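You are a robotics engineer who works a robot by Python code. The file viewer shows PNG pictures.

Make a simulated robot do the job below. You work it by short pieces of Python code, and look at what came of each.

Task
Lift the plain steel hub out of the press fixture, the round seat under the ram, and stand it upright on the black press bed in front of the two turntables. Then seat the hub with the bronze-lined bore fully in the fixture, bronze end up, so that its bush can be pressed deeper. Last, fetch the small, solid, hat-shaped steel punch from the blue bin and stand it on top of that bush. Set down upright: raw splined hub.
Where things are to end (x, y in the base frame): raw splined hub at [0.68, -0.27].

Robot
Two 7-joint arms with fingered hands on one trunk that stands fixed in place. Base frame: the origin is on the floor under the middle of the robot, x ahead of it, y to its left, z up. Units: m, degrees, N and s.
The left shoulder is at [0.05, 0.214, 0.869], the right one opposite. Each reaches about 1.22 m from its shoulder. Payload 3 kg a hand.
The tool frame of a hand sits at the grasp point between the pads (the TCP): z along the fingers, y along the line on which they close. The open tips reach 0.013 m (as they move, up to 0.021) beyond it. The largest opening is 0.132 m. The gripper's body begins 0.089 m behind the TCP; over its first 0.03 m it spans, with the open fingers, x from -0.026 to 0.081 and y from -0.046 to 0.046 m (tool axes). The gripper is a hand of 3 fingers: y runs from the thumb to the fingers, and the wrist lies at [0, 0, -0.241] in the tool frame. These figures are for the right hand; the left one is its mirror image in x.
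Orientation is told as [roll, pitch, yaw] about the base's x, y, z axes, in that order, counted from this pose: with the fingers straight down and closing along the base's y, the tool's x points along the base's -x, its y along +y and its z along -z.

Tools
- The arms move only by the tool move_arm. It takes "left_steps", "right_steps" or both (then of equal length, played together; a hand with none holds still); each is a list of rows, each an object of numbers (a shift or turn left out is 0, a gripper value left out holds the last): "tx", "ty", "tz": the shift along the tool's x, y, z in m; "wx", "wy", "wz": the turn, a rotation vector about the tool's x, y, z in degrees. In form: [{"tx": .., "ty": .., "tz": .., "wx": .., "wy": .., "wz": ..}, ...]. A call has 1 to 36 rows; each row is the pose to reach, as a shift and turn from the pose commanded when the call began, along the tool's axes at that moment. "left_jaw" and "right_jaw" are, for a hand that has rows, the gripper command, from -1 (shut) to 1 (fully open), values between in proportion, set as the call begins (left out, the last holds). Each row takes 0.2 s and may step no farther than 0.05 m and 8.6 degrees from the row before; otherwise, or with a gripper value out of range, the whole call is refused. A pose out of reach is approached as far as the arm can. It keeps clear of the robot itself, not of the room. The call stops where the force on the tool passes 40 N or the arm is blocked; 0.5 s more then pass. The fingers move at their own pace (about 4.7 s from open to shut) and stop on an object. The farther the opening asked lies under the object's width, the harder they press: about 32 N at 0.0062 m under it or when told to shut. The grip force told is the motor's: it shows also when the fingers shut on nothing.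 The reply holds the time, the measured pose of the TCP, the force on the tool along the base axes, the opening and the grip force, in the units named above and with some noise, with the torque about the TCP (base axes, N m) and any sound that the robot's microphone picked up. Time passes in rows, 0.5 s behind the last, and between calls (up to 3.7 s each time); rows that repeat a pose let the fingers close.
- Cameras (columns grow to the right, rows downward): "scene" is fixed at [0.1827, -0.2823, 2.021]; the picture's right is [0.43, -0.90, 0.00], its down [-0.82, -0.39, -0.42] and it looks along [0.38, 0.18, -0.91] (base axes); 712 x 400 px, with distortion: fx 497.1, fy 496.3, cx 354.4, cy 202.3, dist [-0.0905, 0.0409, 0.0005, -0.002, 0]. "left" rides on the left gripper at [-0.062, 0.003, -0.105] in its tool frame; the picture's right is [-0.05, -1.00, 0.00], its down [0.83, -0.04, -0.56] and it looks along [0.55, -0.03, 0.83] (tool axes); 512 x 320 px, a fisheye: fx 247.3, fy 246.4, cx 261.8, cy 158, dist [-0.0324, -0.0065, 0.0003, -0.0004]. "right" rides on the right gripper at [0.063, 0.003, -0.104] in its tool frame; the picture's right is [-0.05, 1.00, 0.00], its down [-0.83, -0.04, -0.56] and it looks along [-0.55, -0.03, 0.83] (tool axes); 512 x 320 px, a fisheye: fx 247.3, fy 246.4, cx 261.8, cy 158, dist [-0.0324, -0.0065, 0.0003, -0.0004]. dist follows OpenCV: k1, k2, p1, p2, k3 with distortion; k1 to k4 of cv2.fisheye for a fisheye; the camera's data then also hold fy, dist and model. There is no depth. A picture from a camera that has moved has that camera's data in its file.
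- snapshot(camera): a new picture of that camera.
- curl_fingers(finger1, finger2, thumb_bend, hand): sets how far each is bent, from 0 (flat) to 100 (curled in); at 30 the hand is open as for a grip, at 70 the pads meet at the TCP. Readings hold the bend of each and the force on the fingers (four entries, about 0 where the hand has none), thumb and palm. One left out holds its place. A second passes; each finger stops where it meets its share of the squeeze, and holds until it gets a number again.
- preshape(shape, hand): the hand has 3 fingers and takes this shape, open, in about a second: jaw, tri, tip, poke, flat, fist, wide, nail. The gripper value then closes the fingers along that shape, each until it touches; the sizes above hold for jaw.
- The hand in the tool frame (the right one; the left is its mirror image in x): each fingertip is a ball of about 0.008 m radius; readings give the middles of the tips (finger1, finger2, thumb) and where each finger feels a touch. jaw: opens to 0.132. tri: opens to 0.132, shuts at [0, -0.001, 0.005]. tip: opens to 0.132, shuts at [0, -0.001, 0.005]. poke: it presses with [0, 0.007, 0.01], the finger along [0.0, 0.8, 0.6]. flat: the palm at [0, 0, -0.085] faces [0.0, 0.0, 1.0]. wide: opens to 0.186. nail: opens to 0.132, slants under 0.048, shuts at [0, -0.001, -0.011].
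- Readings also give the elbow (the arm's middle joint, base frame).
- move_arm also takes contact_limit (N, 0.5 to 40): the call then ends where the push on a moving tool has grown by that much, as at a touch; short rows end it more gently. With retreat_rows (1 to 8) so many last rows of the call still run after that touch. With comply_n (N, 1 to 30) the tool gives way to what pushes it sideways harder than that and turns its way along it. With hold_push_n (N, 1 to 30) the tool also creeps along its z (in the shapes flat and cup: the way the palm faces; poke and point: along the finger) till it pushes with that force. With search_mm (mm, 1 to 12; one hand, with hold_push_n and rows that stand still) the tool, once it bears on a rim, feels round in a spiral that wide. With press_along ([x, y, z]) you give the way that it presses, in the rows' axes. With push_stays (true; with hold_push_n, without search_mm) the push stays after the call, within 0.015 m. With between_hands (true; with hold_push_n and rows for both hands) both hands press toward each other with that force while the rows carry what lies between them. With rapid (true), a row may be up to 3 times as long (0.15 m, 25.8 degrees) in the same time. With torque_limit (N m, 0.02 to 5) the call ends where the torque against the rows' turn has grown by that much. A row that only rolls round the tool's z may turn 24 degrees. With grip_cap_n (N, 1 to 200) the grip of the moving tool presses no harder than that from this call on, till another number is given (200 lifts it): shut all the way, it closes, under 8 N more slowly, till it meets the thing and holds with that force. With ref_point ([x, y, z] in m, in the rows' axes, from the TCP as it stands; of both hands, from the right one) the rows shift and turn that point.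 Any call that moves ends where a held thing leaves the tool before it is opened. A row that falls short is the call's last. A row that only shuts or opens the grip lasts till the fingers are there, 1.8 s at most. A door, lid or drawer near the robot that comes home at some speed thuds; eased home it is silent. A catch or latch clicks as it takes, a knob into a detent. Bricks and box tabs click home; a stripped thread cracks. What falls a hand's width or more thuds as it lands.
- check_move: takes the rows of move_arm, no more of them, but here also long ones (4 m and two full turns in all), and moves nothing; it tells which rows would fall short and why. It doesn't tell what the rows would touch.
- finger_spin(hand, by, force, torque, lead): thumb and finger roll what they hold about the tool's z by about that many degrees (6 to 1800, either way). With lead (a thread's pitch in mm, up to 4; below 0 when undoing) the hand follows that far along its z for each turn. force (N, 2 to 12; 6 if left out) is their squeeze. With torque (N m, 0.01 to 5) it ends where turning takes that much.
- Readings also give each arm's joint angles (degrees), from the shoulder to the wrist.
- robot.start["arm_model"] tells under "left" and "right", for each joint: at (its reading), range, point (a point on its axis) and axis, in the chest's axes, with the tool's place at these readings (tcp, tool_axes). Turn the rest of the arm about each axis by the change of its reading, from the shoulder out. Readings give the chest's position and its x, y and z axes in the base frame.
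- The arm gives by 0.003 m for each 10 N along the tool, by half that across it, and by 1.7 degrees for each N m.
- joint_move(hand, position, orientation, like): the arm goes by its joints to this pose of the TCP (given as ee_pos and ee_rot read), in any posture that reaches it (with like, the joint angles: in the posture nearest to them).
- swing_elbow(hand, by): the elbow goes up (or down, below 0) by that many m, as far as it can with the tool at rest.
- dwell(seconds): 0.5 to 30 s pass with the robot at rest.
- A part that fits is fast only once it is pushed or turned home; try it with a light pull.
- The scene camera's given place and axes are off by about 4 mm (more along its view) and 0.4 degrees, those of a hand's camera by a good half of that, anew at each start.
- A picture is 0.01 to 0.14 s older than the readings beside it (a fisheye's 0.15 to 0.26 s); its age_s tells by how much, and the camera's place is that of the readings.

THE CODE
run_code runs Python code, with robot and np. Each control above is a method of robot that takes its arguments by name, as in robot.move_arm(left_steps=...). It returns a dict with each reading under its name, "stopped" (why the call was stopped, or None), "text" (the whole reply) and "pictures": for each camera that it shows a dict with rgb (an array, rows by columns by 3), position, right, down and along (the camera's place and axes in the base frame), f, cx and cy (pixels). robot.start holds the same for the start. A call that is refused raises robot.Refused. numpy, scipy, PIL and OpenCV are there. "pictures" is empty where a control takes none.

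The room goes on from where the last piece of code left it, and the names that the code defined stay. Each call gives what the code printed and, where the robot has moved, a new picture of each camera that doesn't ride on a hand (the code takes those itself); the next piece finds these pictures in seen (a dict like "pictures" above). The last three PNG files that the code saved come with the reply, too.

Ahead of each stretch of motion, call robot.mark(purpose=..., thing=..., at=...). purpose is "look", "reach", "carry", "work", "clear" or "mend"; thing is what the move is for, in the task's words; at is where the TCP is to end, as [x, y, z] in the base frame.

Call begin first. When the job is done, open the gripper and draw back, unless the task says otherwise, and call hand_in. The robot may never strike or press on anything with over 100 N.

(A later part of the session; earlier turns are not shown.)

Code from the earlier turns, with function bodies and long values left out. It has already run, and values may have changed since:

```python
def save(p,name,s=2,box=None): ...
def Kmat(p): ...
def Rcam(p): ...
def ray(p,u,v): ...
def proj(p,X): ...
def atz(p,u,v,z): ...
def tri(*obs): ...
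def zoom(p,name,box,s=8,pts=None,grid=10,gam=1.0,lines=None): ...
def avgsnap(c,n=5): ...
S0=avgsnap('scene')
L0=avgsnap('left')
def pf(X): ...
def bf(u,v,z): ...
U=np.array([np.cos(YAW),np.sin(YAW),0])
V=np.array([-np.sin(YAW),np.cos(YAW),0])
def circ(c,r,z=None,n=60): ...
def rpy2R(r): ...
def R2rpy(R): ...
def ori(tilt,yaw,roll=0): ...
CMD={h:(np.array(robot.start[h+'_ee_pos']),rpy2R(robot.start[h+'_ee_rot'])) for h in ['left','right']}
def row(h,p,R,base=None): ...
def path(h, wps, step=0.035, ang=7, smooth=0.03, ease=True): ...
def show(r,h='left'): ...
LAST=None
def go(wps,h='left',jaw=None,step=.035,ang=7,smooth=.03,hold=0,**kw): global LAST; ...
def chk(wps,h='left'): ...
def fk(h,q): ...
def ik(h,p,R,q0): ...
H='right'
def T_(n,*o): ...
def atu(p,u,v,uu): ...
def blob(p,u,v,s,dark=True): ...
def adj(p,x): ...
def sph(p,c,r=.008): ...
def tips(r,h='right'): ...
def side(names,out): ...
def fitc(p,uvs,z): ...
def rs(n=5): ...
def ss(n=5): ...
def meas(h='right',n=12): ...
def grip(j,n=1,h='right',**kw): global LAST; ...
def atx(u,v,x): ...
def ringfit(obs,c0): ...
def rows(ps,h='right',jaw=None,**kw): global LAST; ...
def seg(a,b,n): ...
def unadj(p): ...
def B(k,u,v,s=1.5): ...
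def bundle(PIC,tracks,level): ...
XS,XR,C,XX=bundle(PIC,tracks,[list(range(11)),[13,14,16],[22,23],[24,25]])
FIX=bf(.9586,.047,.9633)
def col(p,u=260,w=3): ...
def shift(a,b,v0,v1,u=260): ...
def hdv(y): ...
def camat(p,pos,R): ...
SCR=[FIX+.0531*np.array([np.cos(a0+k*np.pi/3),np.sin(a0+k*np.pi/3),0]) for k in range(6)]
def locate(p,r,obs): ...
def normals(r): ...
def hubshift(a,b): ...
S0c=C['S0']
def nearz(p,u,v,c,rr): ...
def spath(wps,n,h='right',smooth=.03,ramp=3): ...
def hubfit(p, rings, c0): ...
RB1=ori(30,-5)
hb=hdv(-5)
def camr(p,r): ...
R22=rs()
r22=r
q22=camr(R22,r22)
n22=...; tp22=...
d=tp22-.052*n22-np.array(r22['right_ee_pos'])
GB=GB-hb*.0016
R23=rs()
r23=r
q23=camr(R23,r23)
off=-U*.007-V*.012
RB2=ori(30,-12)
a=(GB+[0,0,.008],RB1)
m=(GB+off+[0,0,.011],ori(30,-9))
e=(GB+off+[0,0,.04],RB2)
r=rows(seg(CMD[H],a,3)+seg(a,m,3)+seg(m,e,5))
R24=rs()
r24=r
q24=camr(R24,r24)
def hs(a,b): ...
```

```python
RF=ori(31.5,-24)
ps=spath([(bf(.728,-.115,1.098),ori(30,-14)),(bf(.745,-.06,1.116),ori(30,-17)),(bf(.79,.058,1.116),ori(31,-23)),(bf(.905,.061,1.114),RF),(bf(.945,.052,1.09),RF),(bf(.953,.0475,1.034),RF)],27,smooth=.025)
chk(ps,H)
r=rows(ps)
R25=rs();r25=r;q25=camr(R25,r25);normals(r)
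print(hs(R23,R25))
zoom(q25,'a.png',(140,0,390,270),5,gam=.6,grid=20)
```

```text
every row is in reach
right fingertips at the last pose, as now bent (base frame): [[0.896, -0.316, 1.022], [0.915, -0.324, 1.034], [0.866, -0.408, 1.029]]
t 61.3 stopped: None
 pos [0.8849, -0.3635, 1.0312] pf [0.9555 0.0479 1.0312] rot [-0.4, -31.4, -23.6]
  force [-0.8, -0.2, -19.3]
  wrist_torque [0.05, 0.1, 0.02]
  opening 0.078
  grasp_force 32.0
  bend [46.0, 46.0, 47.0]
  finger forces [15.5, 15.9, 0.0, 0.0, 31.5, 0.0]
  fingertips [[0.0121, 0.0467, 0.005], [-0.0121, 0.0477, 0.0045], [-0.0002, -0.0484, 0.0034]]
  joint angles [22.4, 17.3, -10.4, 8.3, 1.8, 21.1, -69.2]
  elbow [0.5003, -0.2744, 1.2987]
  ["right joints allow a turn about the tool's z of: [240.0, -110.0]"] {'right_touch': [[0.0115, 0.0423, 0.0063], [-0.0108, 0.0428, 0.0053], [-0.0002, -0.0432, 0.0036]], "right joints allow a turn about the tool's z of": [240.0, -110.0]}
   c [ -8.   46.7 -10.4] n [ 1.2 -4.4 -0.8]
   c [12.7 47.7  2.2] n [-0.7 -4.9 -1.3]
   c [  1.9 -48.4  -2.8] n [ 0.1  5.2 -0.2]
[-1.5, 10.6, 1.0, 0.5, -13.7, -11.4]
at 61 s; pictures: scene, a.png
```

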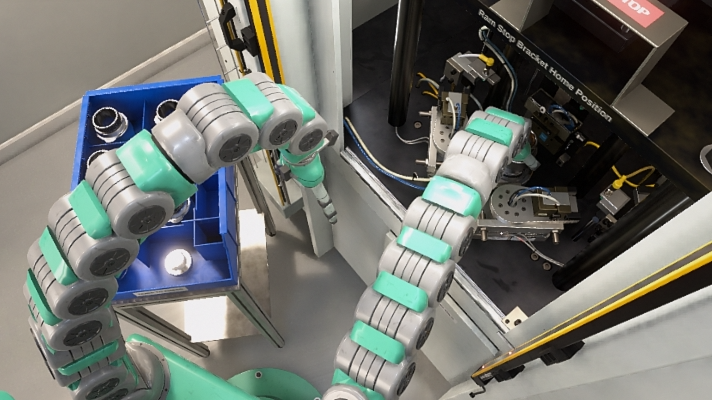

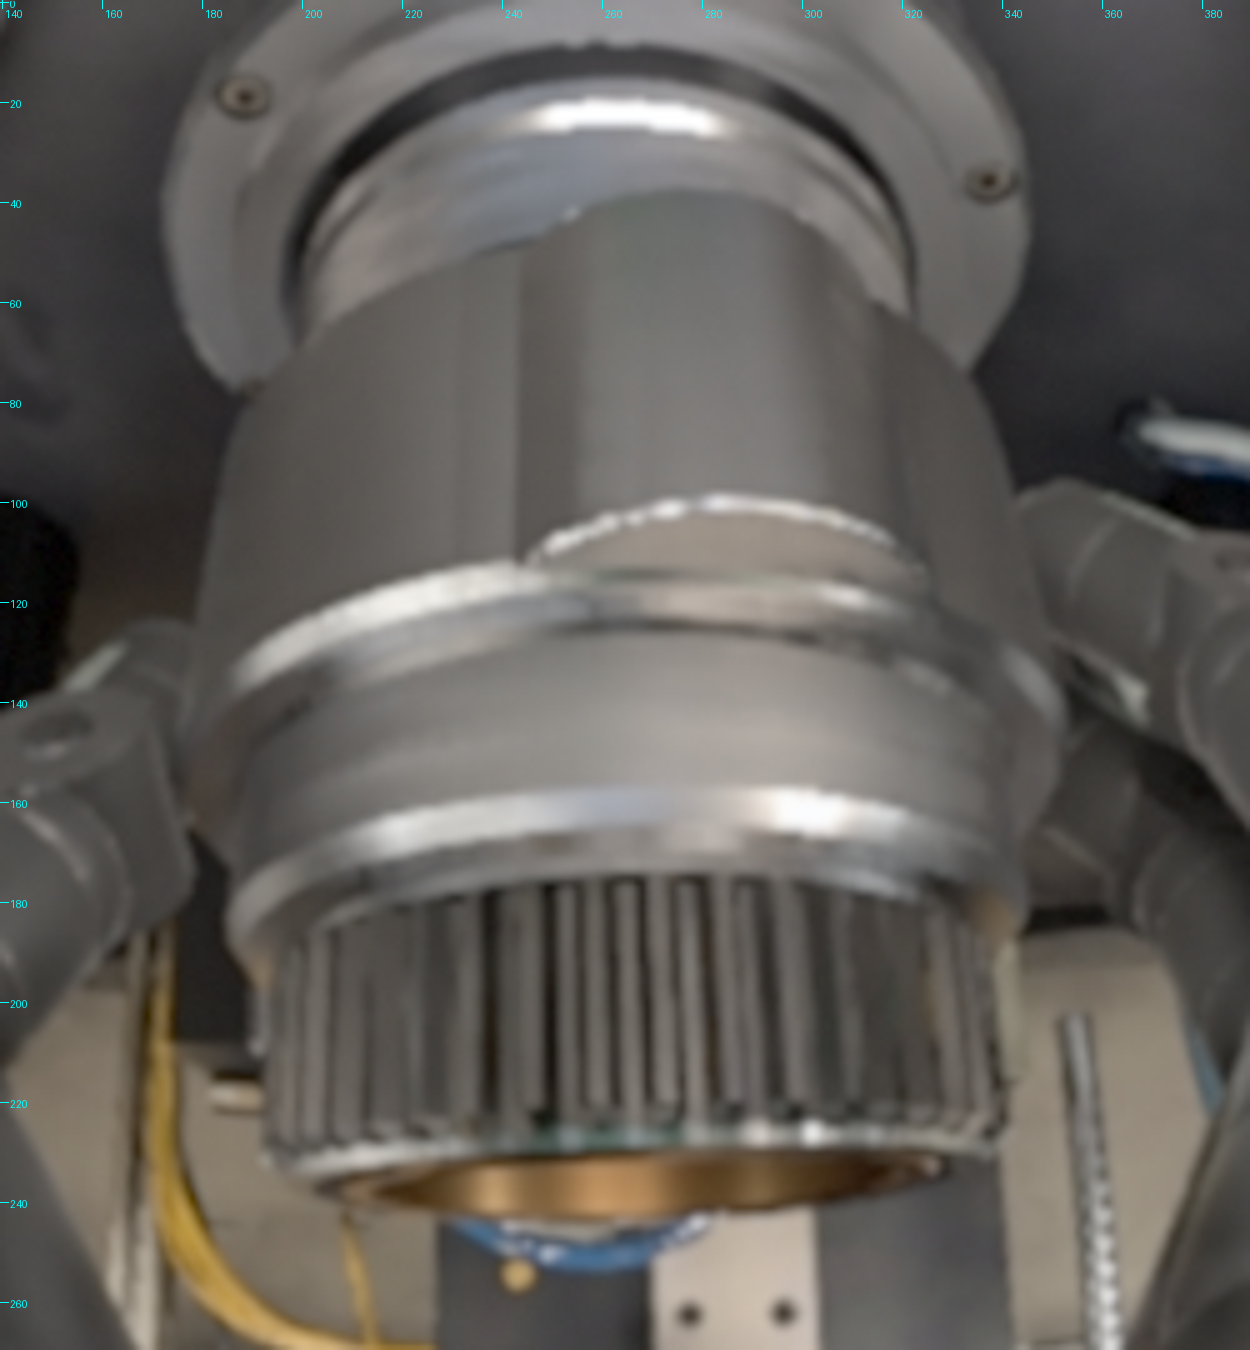

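```python
m25,t25=locate(R25,r25,[(SCR[0],blob(R25,337,35.5,1.5)),(SCR[2],blob(R25,188.3,18.7,1.5)),(XX[18],blob(R25,277.5,262.3,1.5)),(XX[19],blob(R25,296.3,262,1.5))])
tp25,n25=hubfit(m25,[(.0315,0,[(265,243.7),(230,243.3),(295,241.5)]),(.0442,-.036,[(243,111.5),(215,117.5),(190,129),(177.5,147),(340,129),(353,148)]),(.0442,-.0698,[(243,47.5),(220,55),(200,68),(322,63),(335,76)]),(.040,-.104,[(262,15),(230,21.5),(295,21.5),(205,42),(317,43),(199.5,58),(322.5,58)])],[*FIX[:2],1.08])
print('fixture',pf(FIX))
```

```text
TCP by picture [0.9558 0.0484 1.0312] minus reading [0.0003 0.0005 0.    ] [-0.1037 -0.2217 -0.0161] res [-0.8  0.3  0.4 -0.5  0.3  0.5  0.   0.2]
top [0.9573 0.0484 1.0792] bottom [0.958  0.0481 0.9752] lean u,v [-0.4  0.2] rms 1.01
fixture [0.9586 0.047  0.9633]
at 61 s; pictures: none, as the robot has not moved
```

```python
F0=bf(.9537,.0468,0)
r=go([(F0+[0,0,1.024],RF),(F0+[0,0,.987],RF)],H,step=.004,smooth=.004,contact_limit=14)
R26=rs();r26=r
zoom(R26,'a.png',(140,0,390,290),5,gam=.6,grid=20)
```

```text
t 64.6 stopped: stopped in row 13 (right hand): the force on the tool changed by as much as was asked; the commanded pose now lies on the row's line, as far along as the tool got
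 pos [0.882, -0.3635, 0.9921] pf [0.9528 0.0466 0.9921] rot [-0.1, -31.5, -23.8]
  force [2.6, 0.3, -14.1]
  wrist_torque [0.11, 0.04, -0.01]
  opening 0.078
  grasp_force 31.9
  bend [46.0, 46.0, 47.0]
  finger forces [15.9, 16.2, 0.0, 0.0, 31.0, 0.0]
  fingertips [[0.0121, 0.0467, 0.005], [-0.0121, 0.0477, 0.0045], [-0.0002, -0.0484, 0.0034]]
  joint angles [22.1, 17.3, -10.6, 10.1, 1.9, 18.8, -68.7]
  elbow [0.5018, -0.2735, 1.2842]
  ["right joints allow a turn about the tool's z of: [240.0, -110.0]", "stopped in row 13 (right hand): the force on the tool changed by as much as was asked; the commanded pose now lies on the row's line, as far along as the tool got"] {'right_touch': [[0.0111, 0.0418, 0.0064], [-0.0113, 0.0431, 0.0056], [-0.0002, -0.0428, 0.0047]], "right joints allow a turn about the tool's z of": [240.0, -110.0]}
at 65 s; pictures: scene, a.png
```

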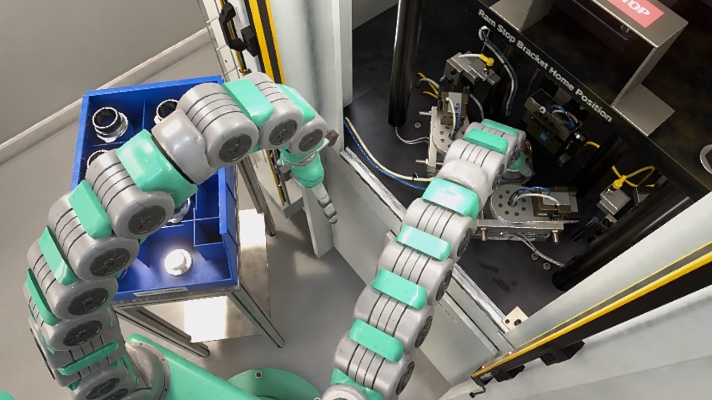

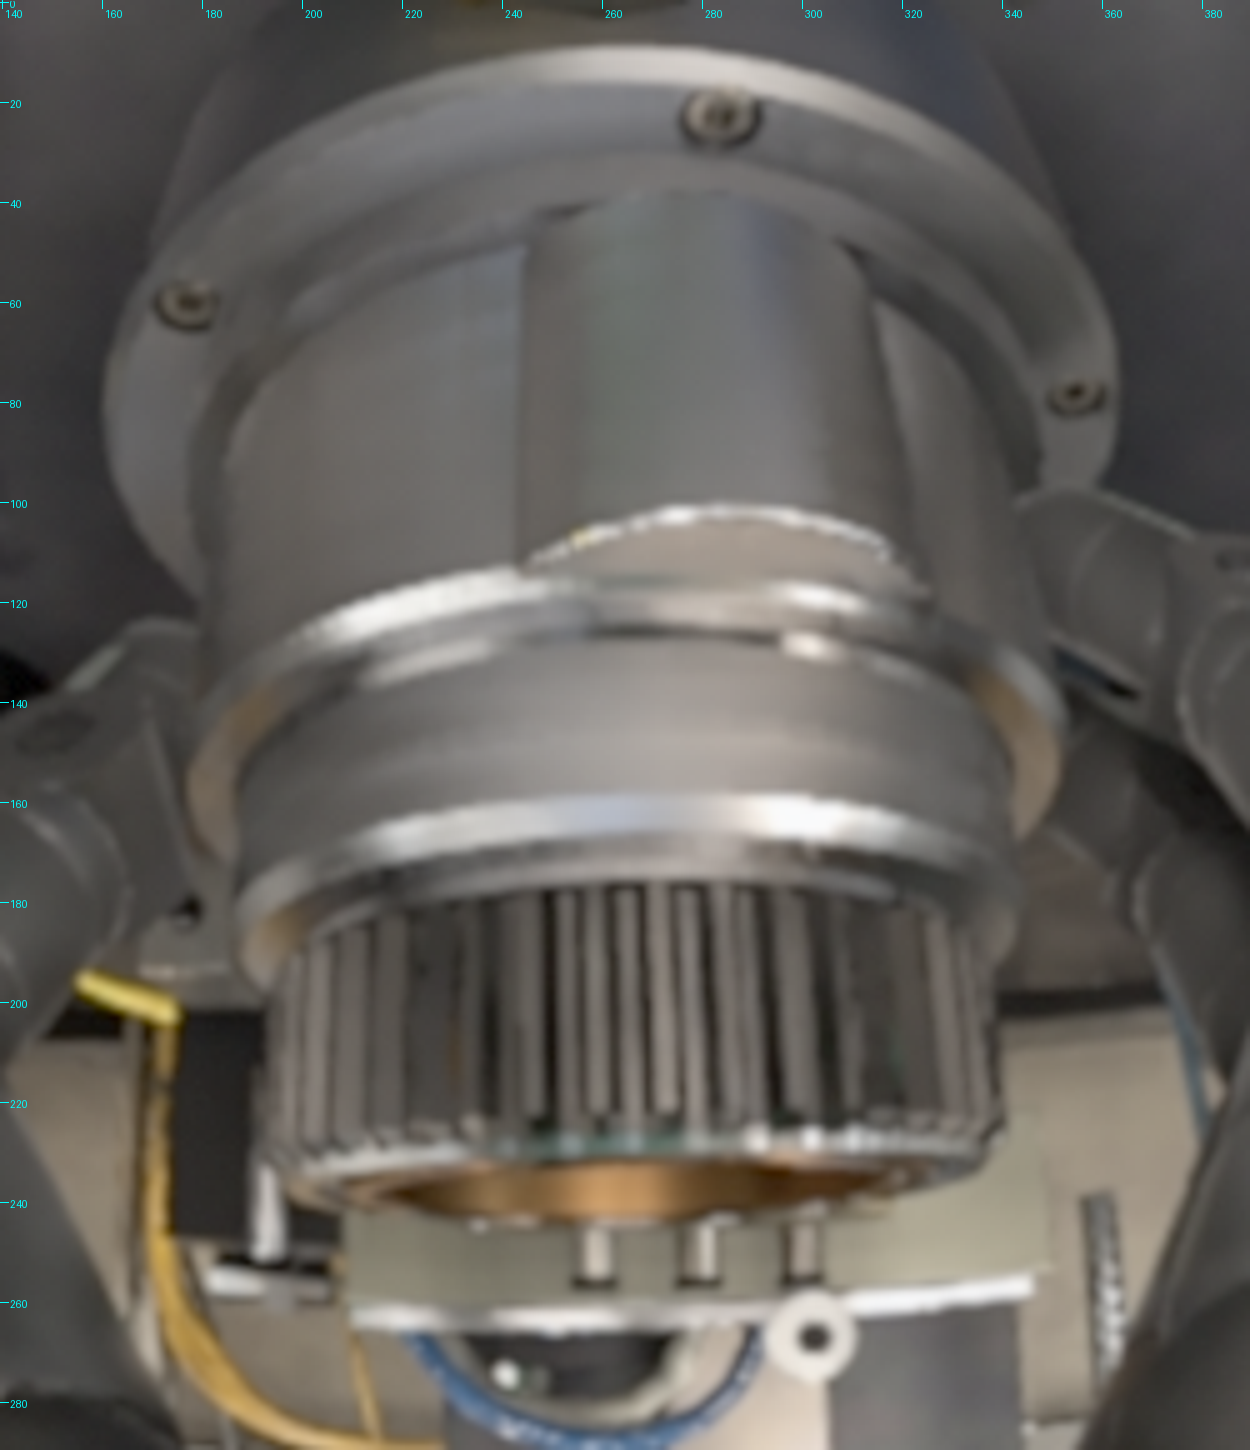

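```python
e=(CMD[H][0]-[0,0,.008]+U*.001,CMD[H][1])
r=rows(seg(CMD[H],e,3)+[e]*2)
R27=rs();r27=r
m27,t27=locate(R27,r27,[(SCR[0],blob(R27,354.3,78.5,1.5)),(SCR[1],blob(R27,283.7,23,1.5)),(SCR[2],blob(R27,177,60,1.5)),(XX[11],blob(R27,302.3,267,2))])
zoom(m27,'a.png',(140,0,390,290),5,gam=.6,grid=20,lines=[proj(m27,circ(FIX,rr,zz)) for rr,zz in [(.0315,1.0405),(.0442,1.0043),(.0531,.9633)]])
```

```text
t 65.7 stopped: None
 pos [0.8837, -0.3641, 0.9921] pf [0.9546 0.0468 0.9921] rot [0.0, -31.7, -23.7]
  force [-1.0, 0.3, 3.1]
  wrist_torque [0.09, 0.04, 0.01]
  opening 0.0775
  grasp_force 31.8
  bend [46.0, 46.0, 47.0]
  finger forces [16.3, 15.7, 0.0, 0.1, 31.9, 0.1]
  fingertips [[0.0121, 0.0467, 0.005], [-0.0121, 0.0477, 0.0045], [-0.0002, -0.0484, 0.0034]]
  joint angles [22.1, 17.2, -10.6, 10.2, 1.9, 18.6, -68.6]
  elbow [0.5018, -0.2735, 1.2842]
  ["right joints allow a turn about the tool's z of: [240.0, -110.0]"] {'right_mean force': [-1.18, 0.52, 3.66], 'right_touch': [[0.0112, 0.042, 0.0063], [-0.0112, 0.0431, 0.0047], [0.0001, -0.0433, 0.0043]], "right joints allow a turn about the tool's z of": [240.0, -110.0]}
TCP by picture [0.958  0.0463 0.9909] minus reading [ 0.0034 -0.0005 -0.0012] [-0.0732  0.0206  0.369 ] res [ 1.  -0.5 -1.1  0.2  0.5  0.2  0.3  0. ]
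at 66 s; pictures: scene, a.png
```

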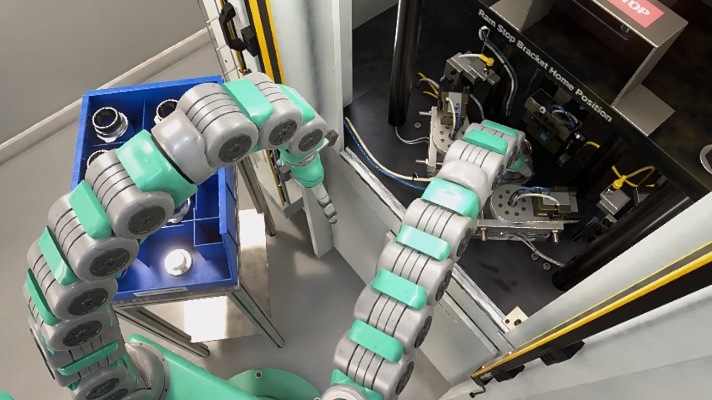

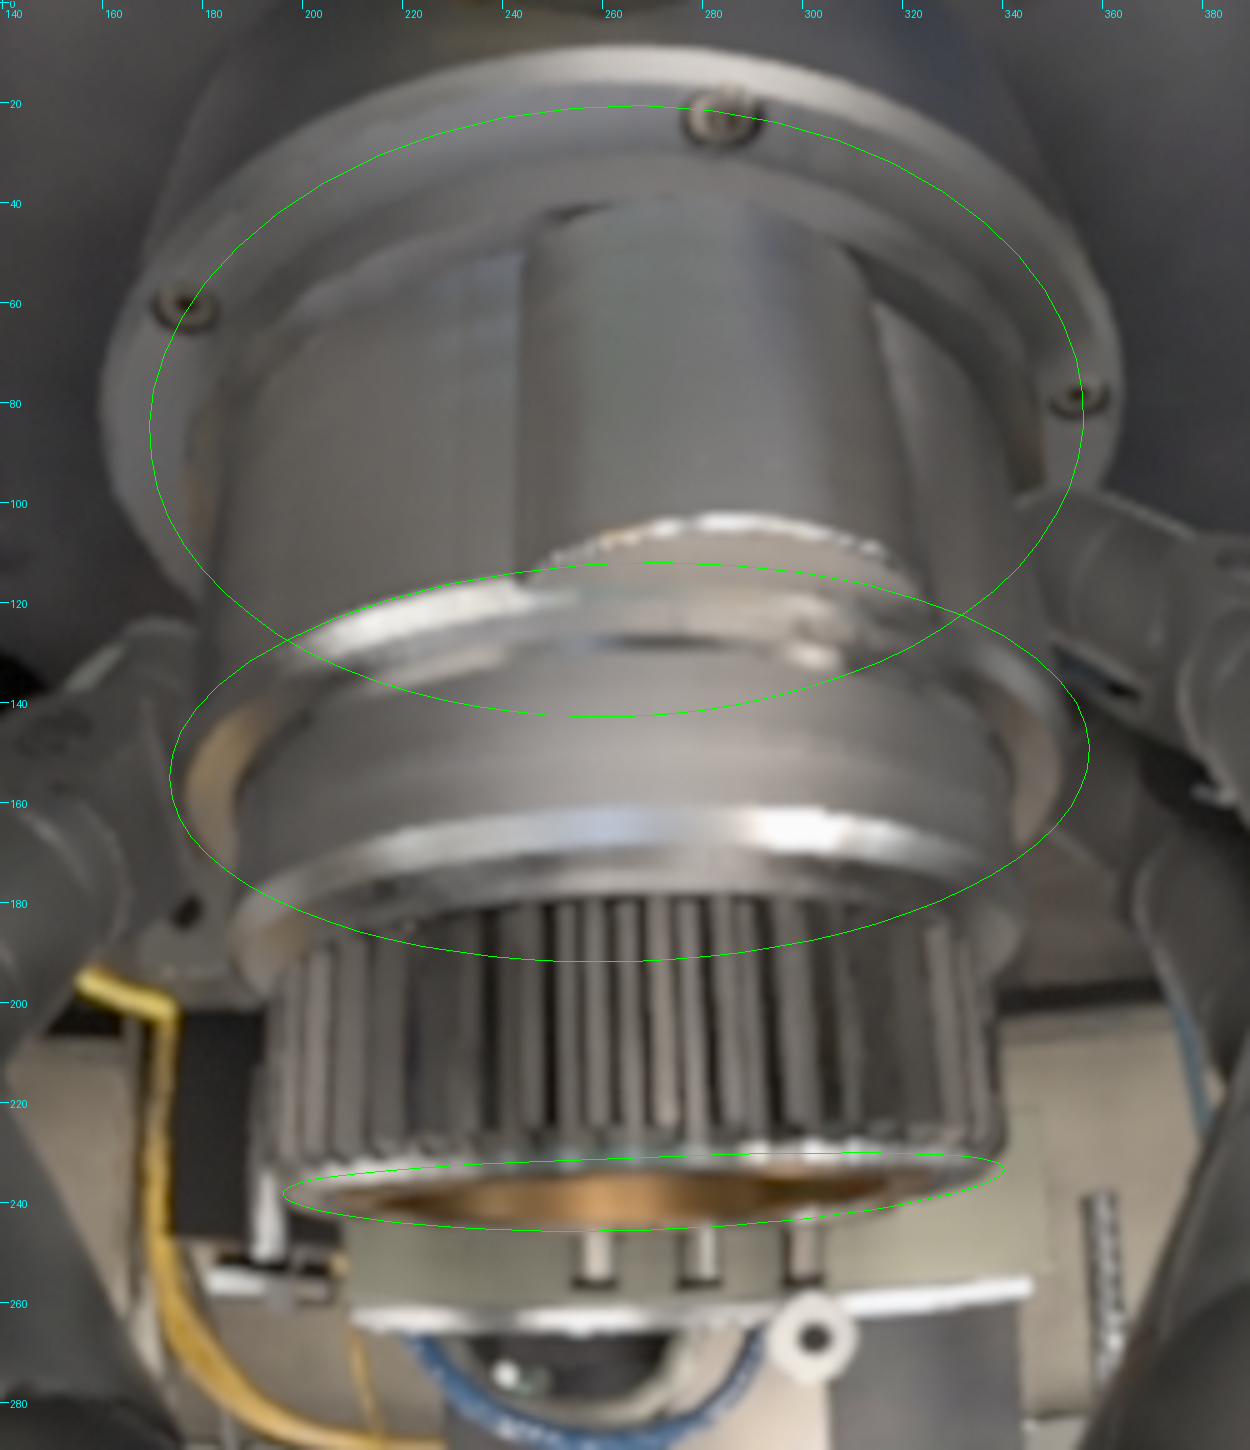

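```python
T_('curtain end',(S0c,282,203),(L0,131,16),(C['R0'],495,113))
T_('curtain end2',(S0c,282,203),(L0,131,16))
print('post foot',atz(S0c,320,257,0),pf(atz(S0c,320,257,0)),pf(atz(S0c,333,247,0)))
def vline(p1,a,p2,b_):
    o,d=ray(p1,*a);o2,d2=ray(p2,*b_);t=np.linalg.solve(np.c_[d[:2],-d2[:2]],(o2-o)[:2]);X=o+t[0]*d;return X,pf(X),np.hypot(X[0]-.05,X[1]-.214),np.degrees(np.arctan2(X[1]-.214,X[0]-.05))
print(vline(S0c,(258,30),L0,(60,30)));print(vline(S0c,(258,30),C['R0'],(503,124)))
for n_,uv,z in [('punch',(177.5,262),.93),('bin far L',(84,92),1.03),('bin far R',(220,76),1.03),('bin side end',(223,232),1.03),('lip R',(234,279),.96),('lip L',(118,294),.96)]: print(n_,atz(S0c,*uv,z))
T_('side end',(S0c,223,232.5),(L0,181.5,201))
T_('lip R',(S0c,237,279),(L0,201,191))
T_('div',(S0c,194,245),(L0,174,218))
print(atz(S0c,205,259,.9),atz(S0c,205,259,.88),atz(S0c,205,259,.92))
zoom(S0,'a.png',(170,0,360,260),5,gam=.8,grid=20)
```

```text
curtain end [0.6291 0.1049 0.9335] pf [0.5246 0.3627 0.9335] [0.0618, 0.0427, 0.0269]
curtain end2 [0.6729 0.19   0.7464] pf [0.528  0.4585 0.7464] [0.0484, 0.0484]
post foot [0.7366 0.1461 0.    ] [0.6043 0.4459 0.    ] [0.6753 0.4463 0.    ]
(array([0.6713, 0.1338, 1.3872]), array([0.5504, 0.4069, 1.3872]), np.float64(0.6264157707376613), np.float64(-7.351937216979995))
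(array([0.7533, 0.2034, 1.2807]), array([0.595 , 0.5048, 1.2807]), np.float64(0.7034107435332168), np.float64(-0.8631759394537459))
punch [0.3288 0.242  0.93  ]
bin far L [0.5846 0.6645 1.03  ]
bin far R [0.7718 0.3753 1.03  ]
bin side end [0.4152 0.1429 1.03  ]
lip R [0.3467 0.092  0.96  ]
lip L [0.2044 0.3064 0.96  ]
side end [0.417  0.1478 1.0196] pf [0.3144 0.3113 1.0196] [0.001, 0.001]
lip R [0.3643 0.1276 0.9372] pf [0.2753 0.2705 0.9372] [0.0333, 0.0333]
div [0.3694 0.2004 0.9959] pf [0.2489 0.3386 0.9959] [0.001, 0.001]
[0.3679 0.2009 0.9   ] [0.3711 0.2095 0.88  ] [0.3646 0.1923 0.92  ]
at 66 s; pictures: a.png
```

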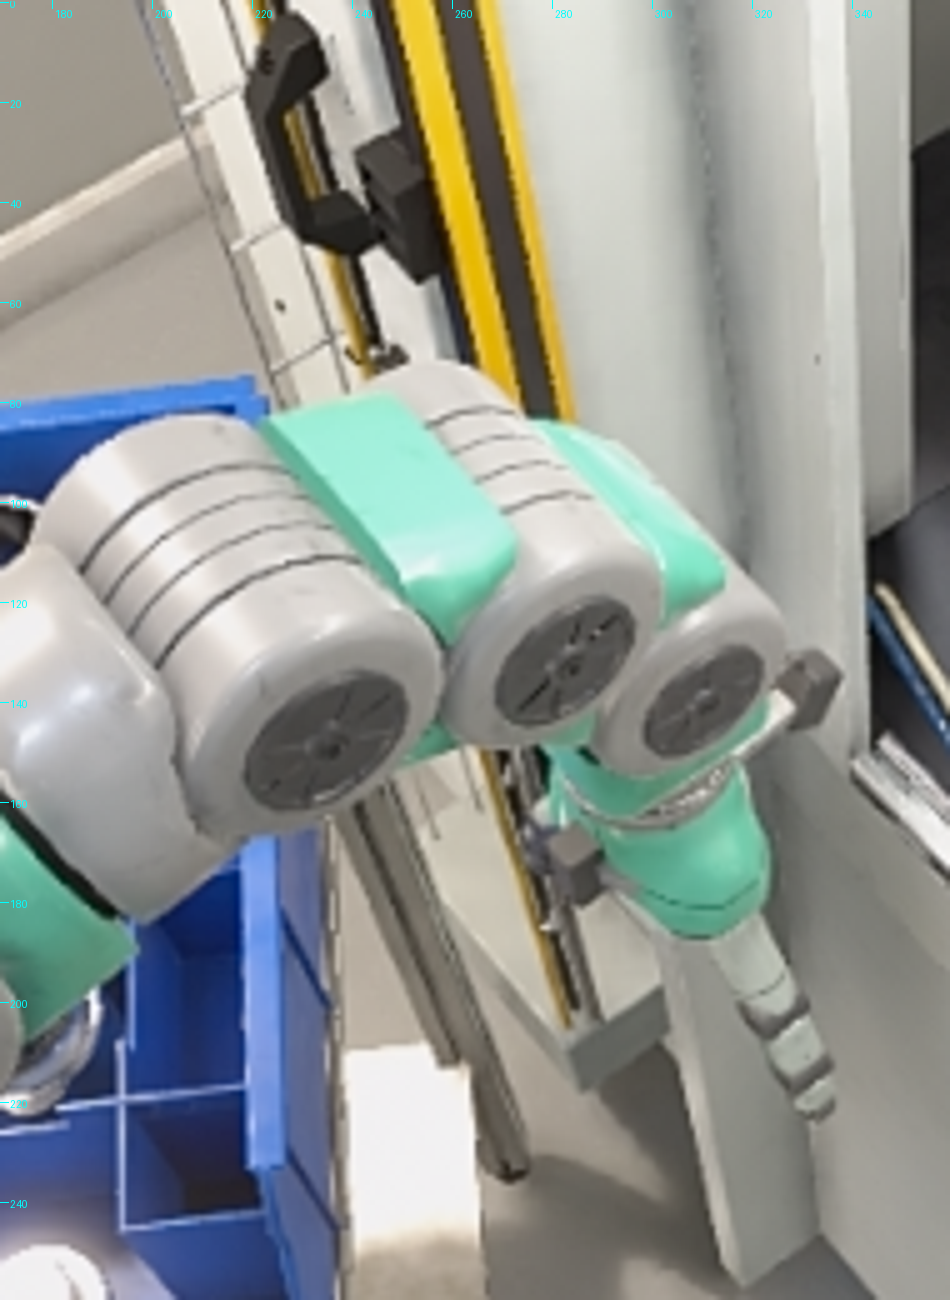

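```python
def lpose(rad,ang,z=1.144): return (np.array([.05+rad*np.cos(np.radians(ang)),.214+rad*np.sin(np.radians(ang)),z]),ori(0,ang))
def both(pr,pl,jaw=None,**kw):
    global LAST
    a={'right_steps':[row('right',p,R) for p,R in pr],'left_steps':[row('left',p,R) for p,R in pl]}
    t=robot.check_move(**a)['text'];print(t)
    if not t.startswith('every row'): return None
    if jaw is not None:a['right_jaw']=jaw
    r=robot.move_arm(**a,**kw);LAST=r
    for h,ps in [('right',pr),('left',pl)]:
        CMD[h]=(np.array(r[h+'_ee_pos']),rpy2R(r[h+'_ee_rot'])) if r['stopped'] else ps[-1]
    show(r,'right');print(r['left_ee_pos'],r['left_joint angles'],r['left_force']);return r
robot.mark(purpose='clear',thing='hub with the bronze-lined bore',at=bf(.66,.05,1.15).round(3).tolist())
keep=CMD[H];h0=(np.r_[keep[0][:2],.991],keep[1]);CMD[H]=h0
pr=[h0]*4+spath([(bf(.935,.05,1.06),RF),(bf(.86,.057,1.125),RF),(bf(.66,.05,1.15),ori(30,-18))],13,ramp=2);CMD[H]=keep
pl=spath([lpose(.43,-12),lpose(.40,0),lpose(.39,18)],17,'left')
r=both(pr,pl,jaw=0.6)
R28=rs();r28=r;L1=avgsnap('left');S28=ss()
zoom(L1,'a.png',(60,0,460,320),4,gam=1.0,grid=20)
zoom(R28,'b.png',(140,0,400,220),5,gam=.6,grid=20)
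```

```text
every row is in reach
left fingertips at the last pose, as now bent (base frame): [[0.411, 0.409, 1.139], [0.388, 0.401, 1.139], [0.445, 0.263, 1.14]]
right fingertips at the last pose, as now bent (base frame): [[0.628, -0.188, 1.139], [0.648, -0.194, 1.151], [0.607, -0.283, 1.146]]
t 69.5 stopped: None
 pos [0.6217, -0.2355, 1.1503] pf [0.6628 0.0516 1.1503] rot [0.1, -30.2, -18.2]
  force [0.1, 0.4, 0.5]
  wrist_torque [-0.05, -0.03, 0.0]
  opening 0.1031
  grasp_force 0.0
  bend [38.0, 38.0, 39.0]
  finger forces [0.0, 0.0, 0.0, 0.0, 0.1, 0.0]
  fingertips [[0.0122, 0.0597, 0.0051], [-0.0121, 0.0601, 0.0065], [-0.0003, -0.0628, 0.0035]]
  joint angles [6.0, 1.4, -8.3, 23.2, 9.8, 17.9, -76.1]
  elbow [0.2443, -0.1608, 1.4592]
  ["left joints allow a turn about the tool's z of: [300.0, -120.0]", "right joints allow a turn about the tool's z of: [270.0, -130.0]"] {"right joints allow a turn about the tool's z of": [270.0, -130.0]}
[0.4221, 0.3345, 1.1449] [5.9, -0.6, 8.7, 22.2, -17.4, 31.0, 101.6] [-0.2, 1.0, -0.5]
at 70 s; pictures: scene, a.png, b.png
```

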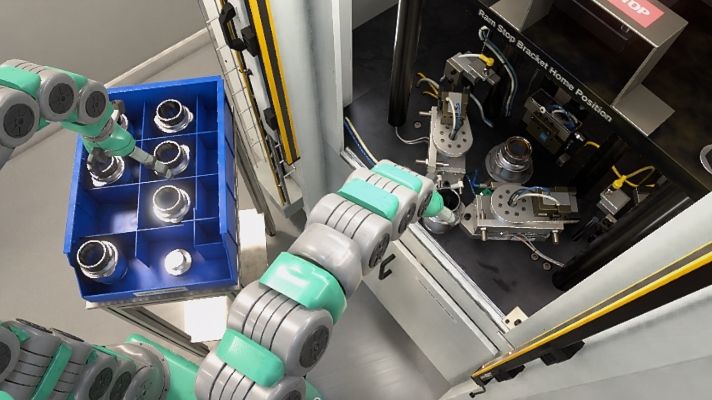

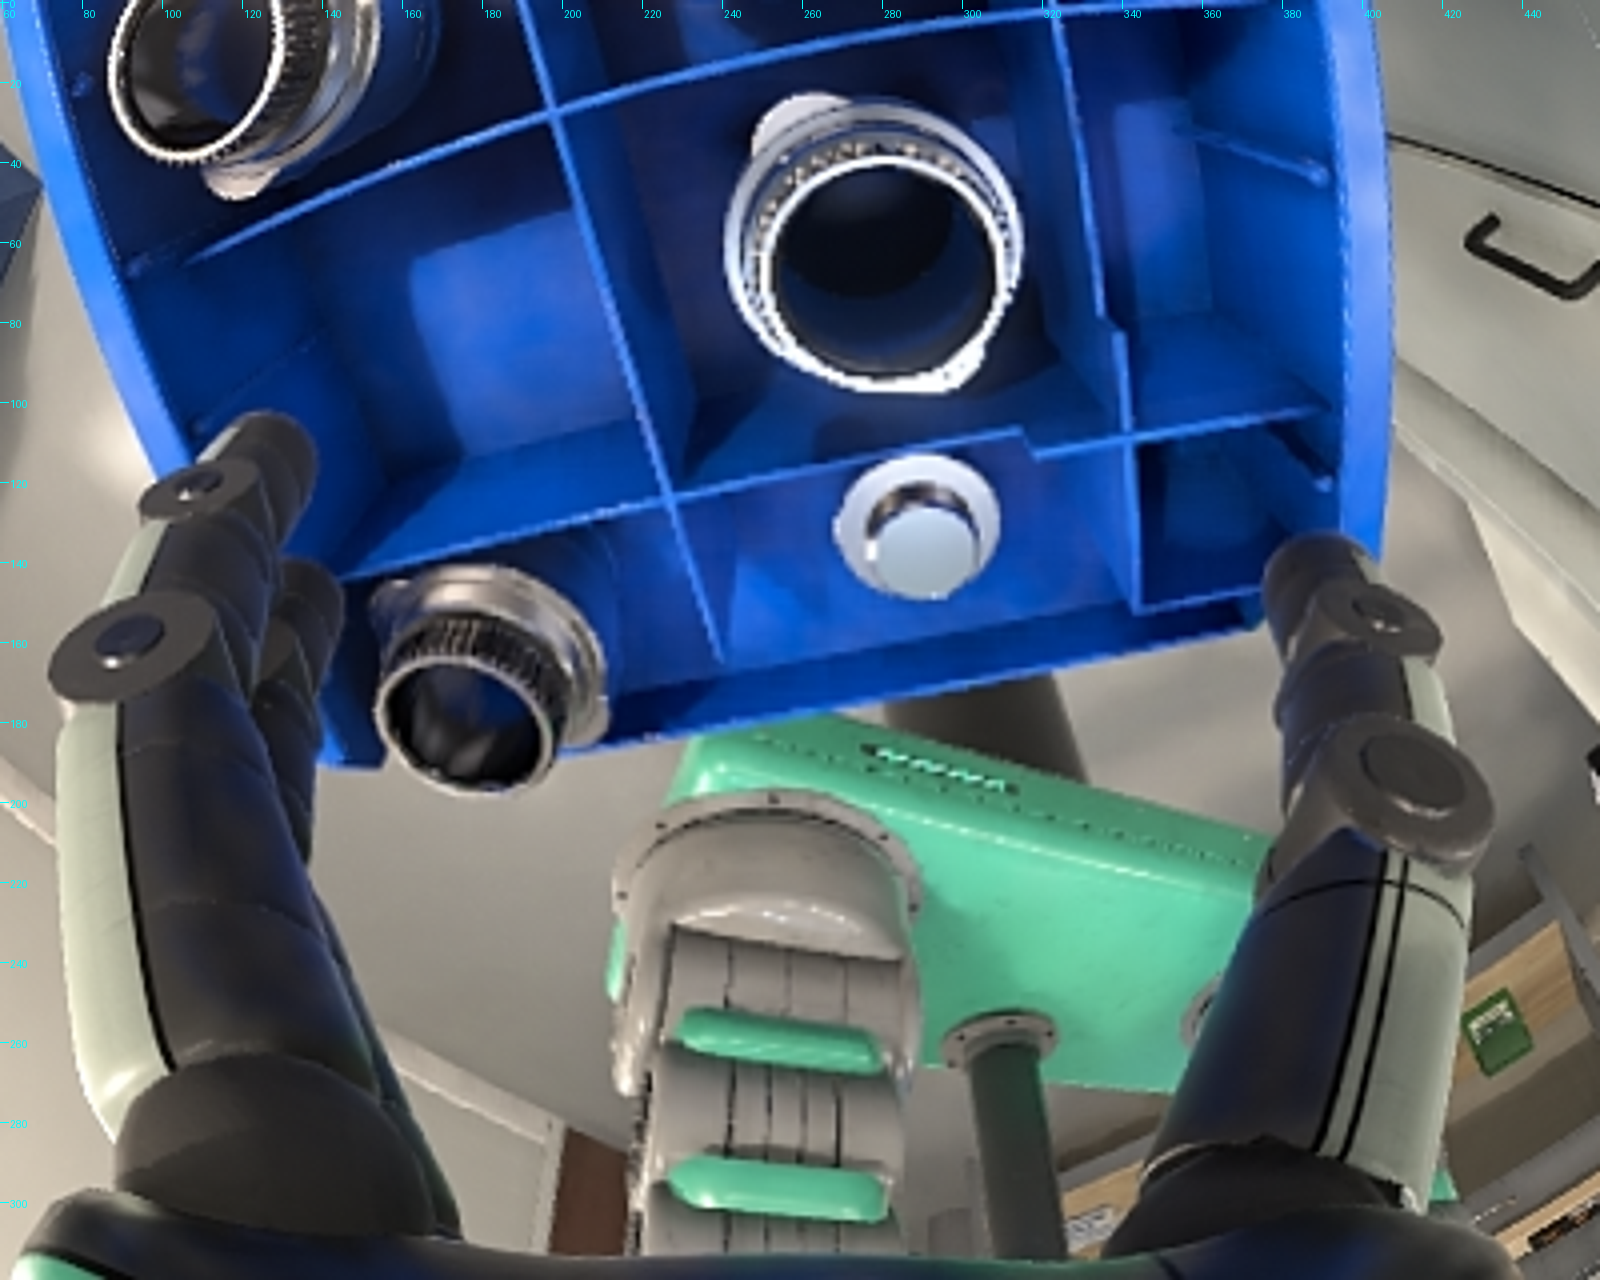

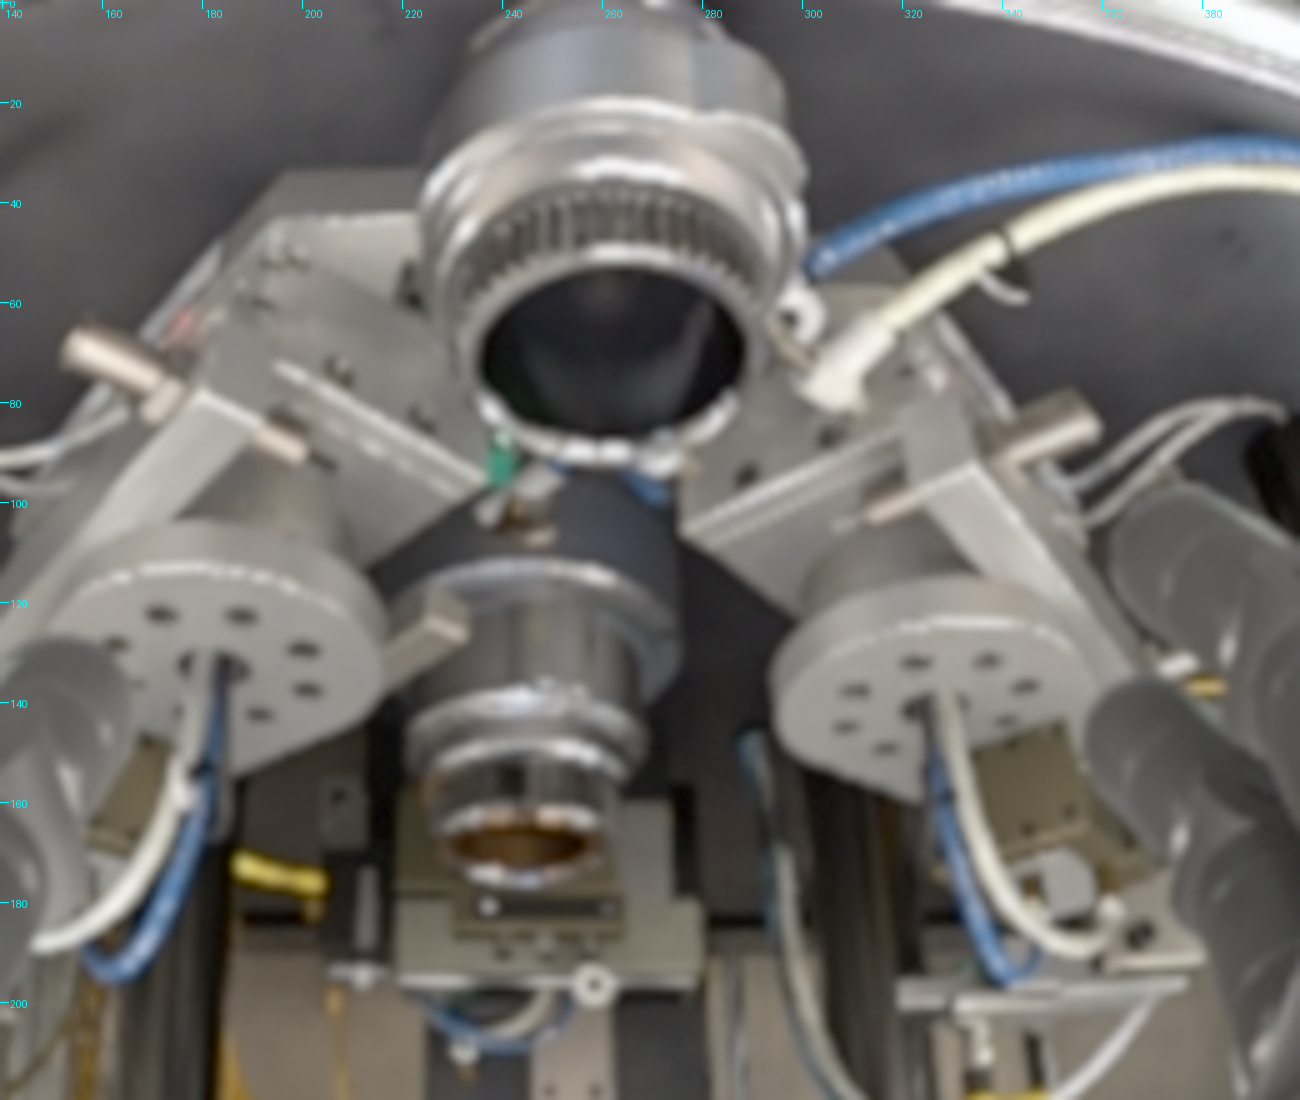

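```python
zoom(L1,'t1.bmp',(260,102,320,158),13,gam=1.3);zoom(S28,'t2.bmp',(157,242,199,282),18,gam=2.5);side(['t1.bmp','t2.bmp'],'a.png')
zoom(S28,'b.png',(60,170,250,315),8,gam=.8)
T_('cross1',(S28,193.5,219),(L1,341.5,108.7));T_('div end',(S28,194,245),(L1,344,152));T_('cross2',(S28,137,230),(L1,226.5,124));T_('div2 end',(S28,135.5,256),(L1,240,164.5))
T_('brim',(S28,177.7,262),(L1,288.7,131));T_('top',(S28,174.5,260.5),(L1,290.7,137.5))
T_('hub front',(S28,92,253.5),(L1,175.5,180));T_('hub behind',(S28,167.5,197.5),(L1,280.5,67))
```

```text
cross1 [0.419  0.236  0.9954] pf [0.2787 0.3919 0.9954] [0.0024, 0.0024]
div end [0.3674 0.2016 0.9938] pf [0.2466 0.3388 0.9938] [0.0023, 0.0023]
cross2 [0.3436 0.3505 0.9771] pf [0.1616 0.4634 0.9771] [0.0035, 0.0035]
div2 end [0.2908 0.316  0.9773] pf [0.1286 0.4097 0.9773] [0.0031, 0.0031]
brim [0.3299 0.2544 0.9071] pf [0.1902 0.3707 0.9071] [0.0028, 0.0028]
top [0.3281 0.2534 0.9259] pf [0.189  0.369  0.9259] [0.0015, 0.0015]
hub front [0.251  0.3944 1.0016] pf [0.0592 0.4637 1.0016] [0.0029, 0.0029]
hub behind [0.4373 0.3198 0.9979] pf [0.2595 0.4755 0.9979] [0.0029, 0.0029]
at 70 s; pictures: a.png, b.png
```

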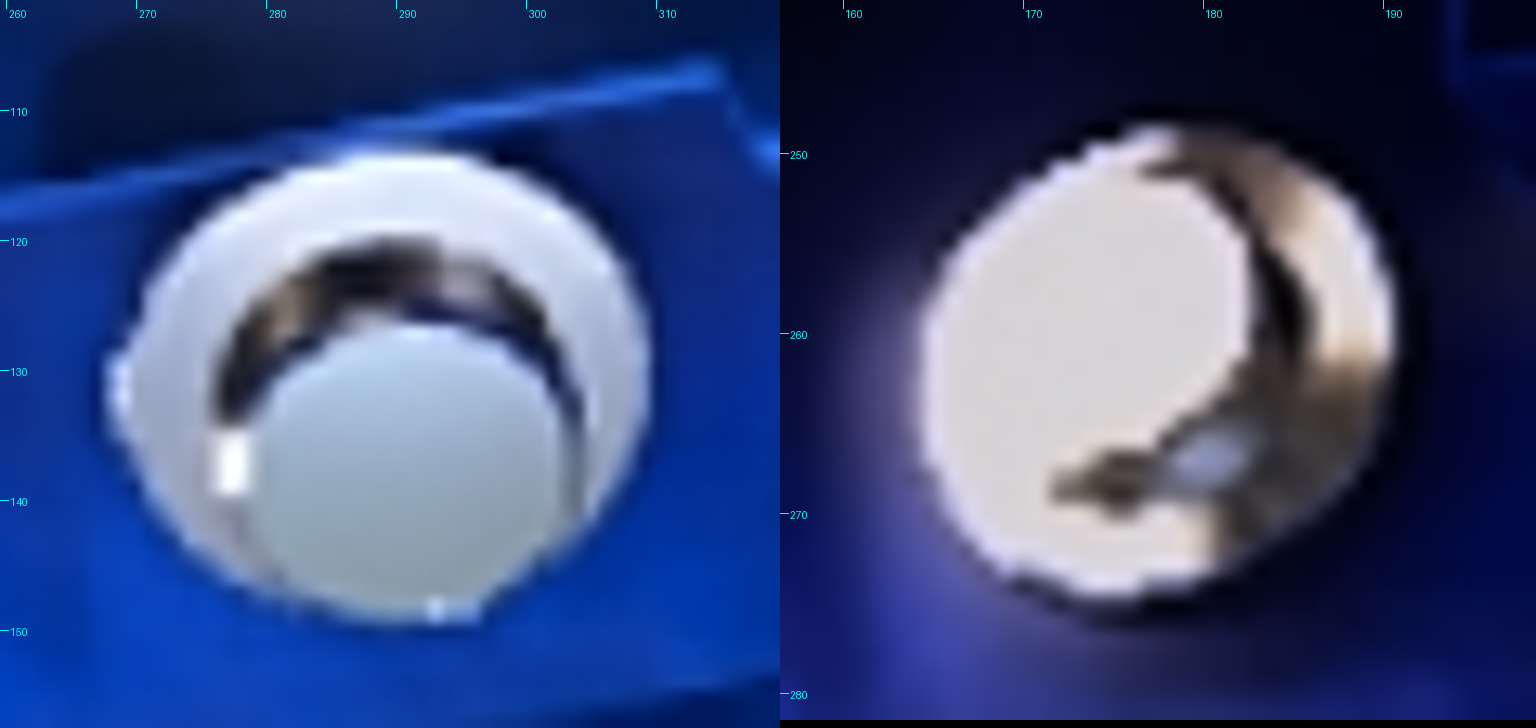

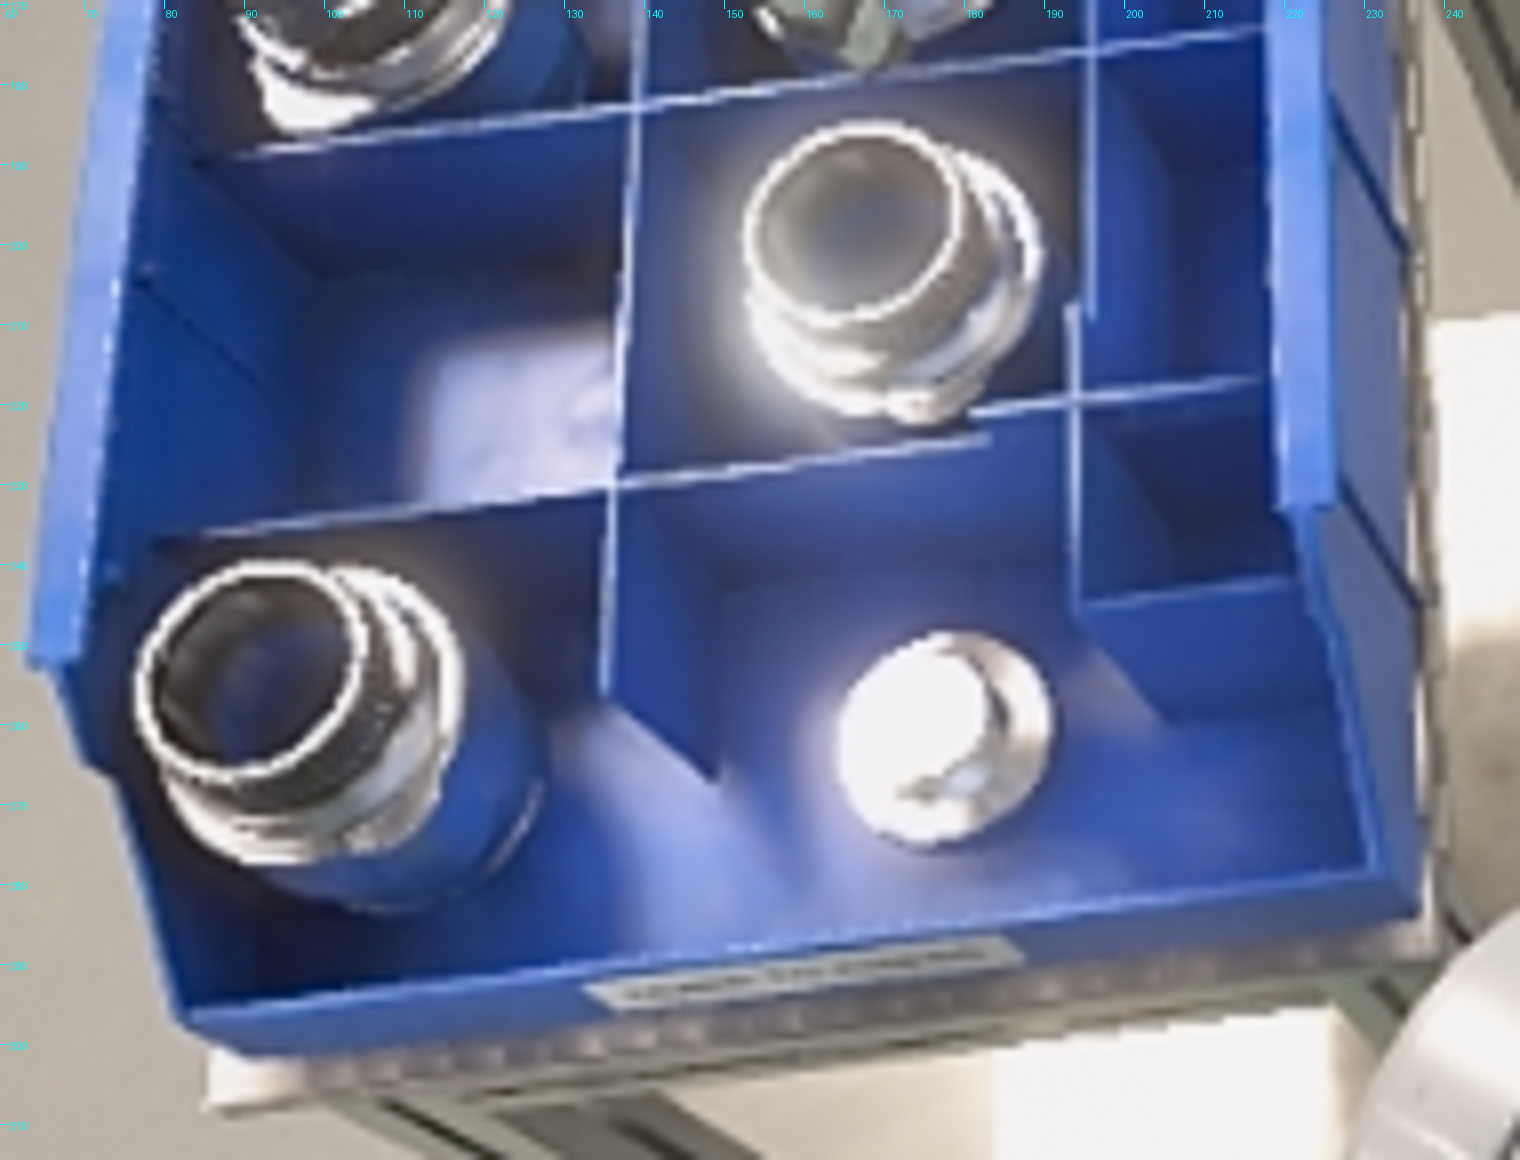

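```python
for tilt,yaw in [(20,-15),(22,-15),(24,-15),(24,-22),(26,-15)]:
    Rq=ori(tilt,yaw);print(tilt,yaw,robot.check_move(right_steps=[row(H,p,Rq) for p in [bf(.80,.058,1.085),bf(.90,.055,1.08),bf(.956,.047,1.075),bf(.956,.047,1.06),bf(.945,.047,1.082),bf(.88,.05,1.11)]])['text'].split('\n')[0])
PU=np.array([.329,.253,.92]);A=hdv(33.7);Bv=hdv(123.7)
def binf(X): d=X-PU;return np.array([d@A,d@Bv,X[2]])
print(binf(T_('lip corner',(S28,230.5,278),(L1,373,156))),binf(T_('lip corner L',(S28,82.5,296.5),(L1,139,191))))
RU=ori(25,31)
chk([(bf(.50,.10,1.15),ori(28,-5)),(PU-hdv(31)*.06+[0,0,.17],RU),(PU-hdv(31)*.045+[0,0,.05],RU),(PU,RU)],H)
```

```text
20 -15 right hand would fall short: row 3, 4, 5 (row 3: the arm can't take that pose from this posture; short by 0.019 m and 0.0 degrees; another posture of the arm reaches the last pose)
22 -15 right hand would fall short: row 3 (row 3: the arm can't take that pose from this posture; short by 0.006 m and 0.0 degrees; another posture of the arm reaches the last pose)
24 -15 every row is in reach
24 -22 every row is in reach
26 -15 every row is in reach
lip corner [0.3496 0.1104 0.9314] pf [0.2693 0.2487 0.9314] [0.0, 0.0]
lip corner L [0.1561 0.4363 0.9333] pf [-0.0446  0.4612  0.9333] [0.0386, 0.0386]
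[-0.062  -0.1301  0.9314] [-0.0422  0.2485  0.9333]
every row is in reach
right fingertips at the last pose, as now bent (base frame): [[0.293, 0.3, 0.91], [0.312, 0.312, 0.92], [0.365, 0.201, 0.916]]
at 70 s; pictures: scene
```

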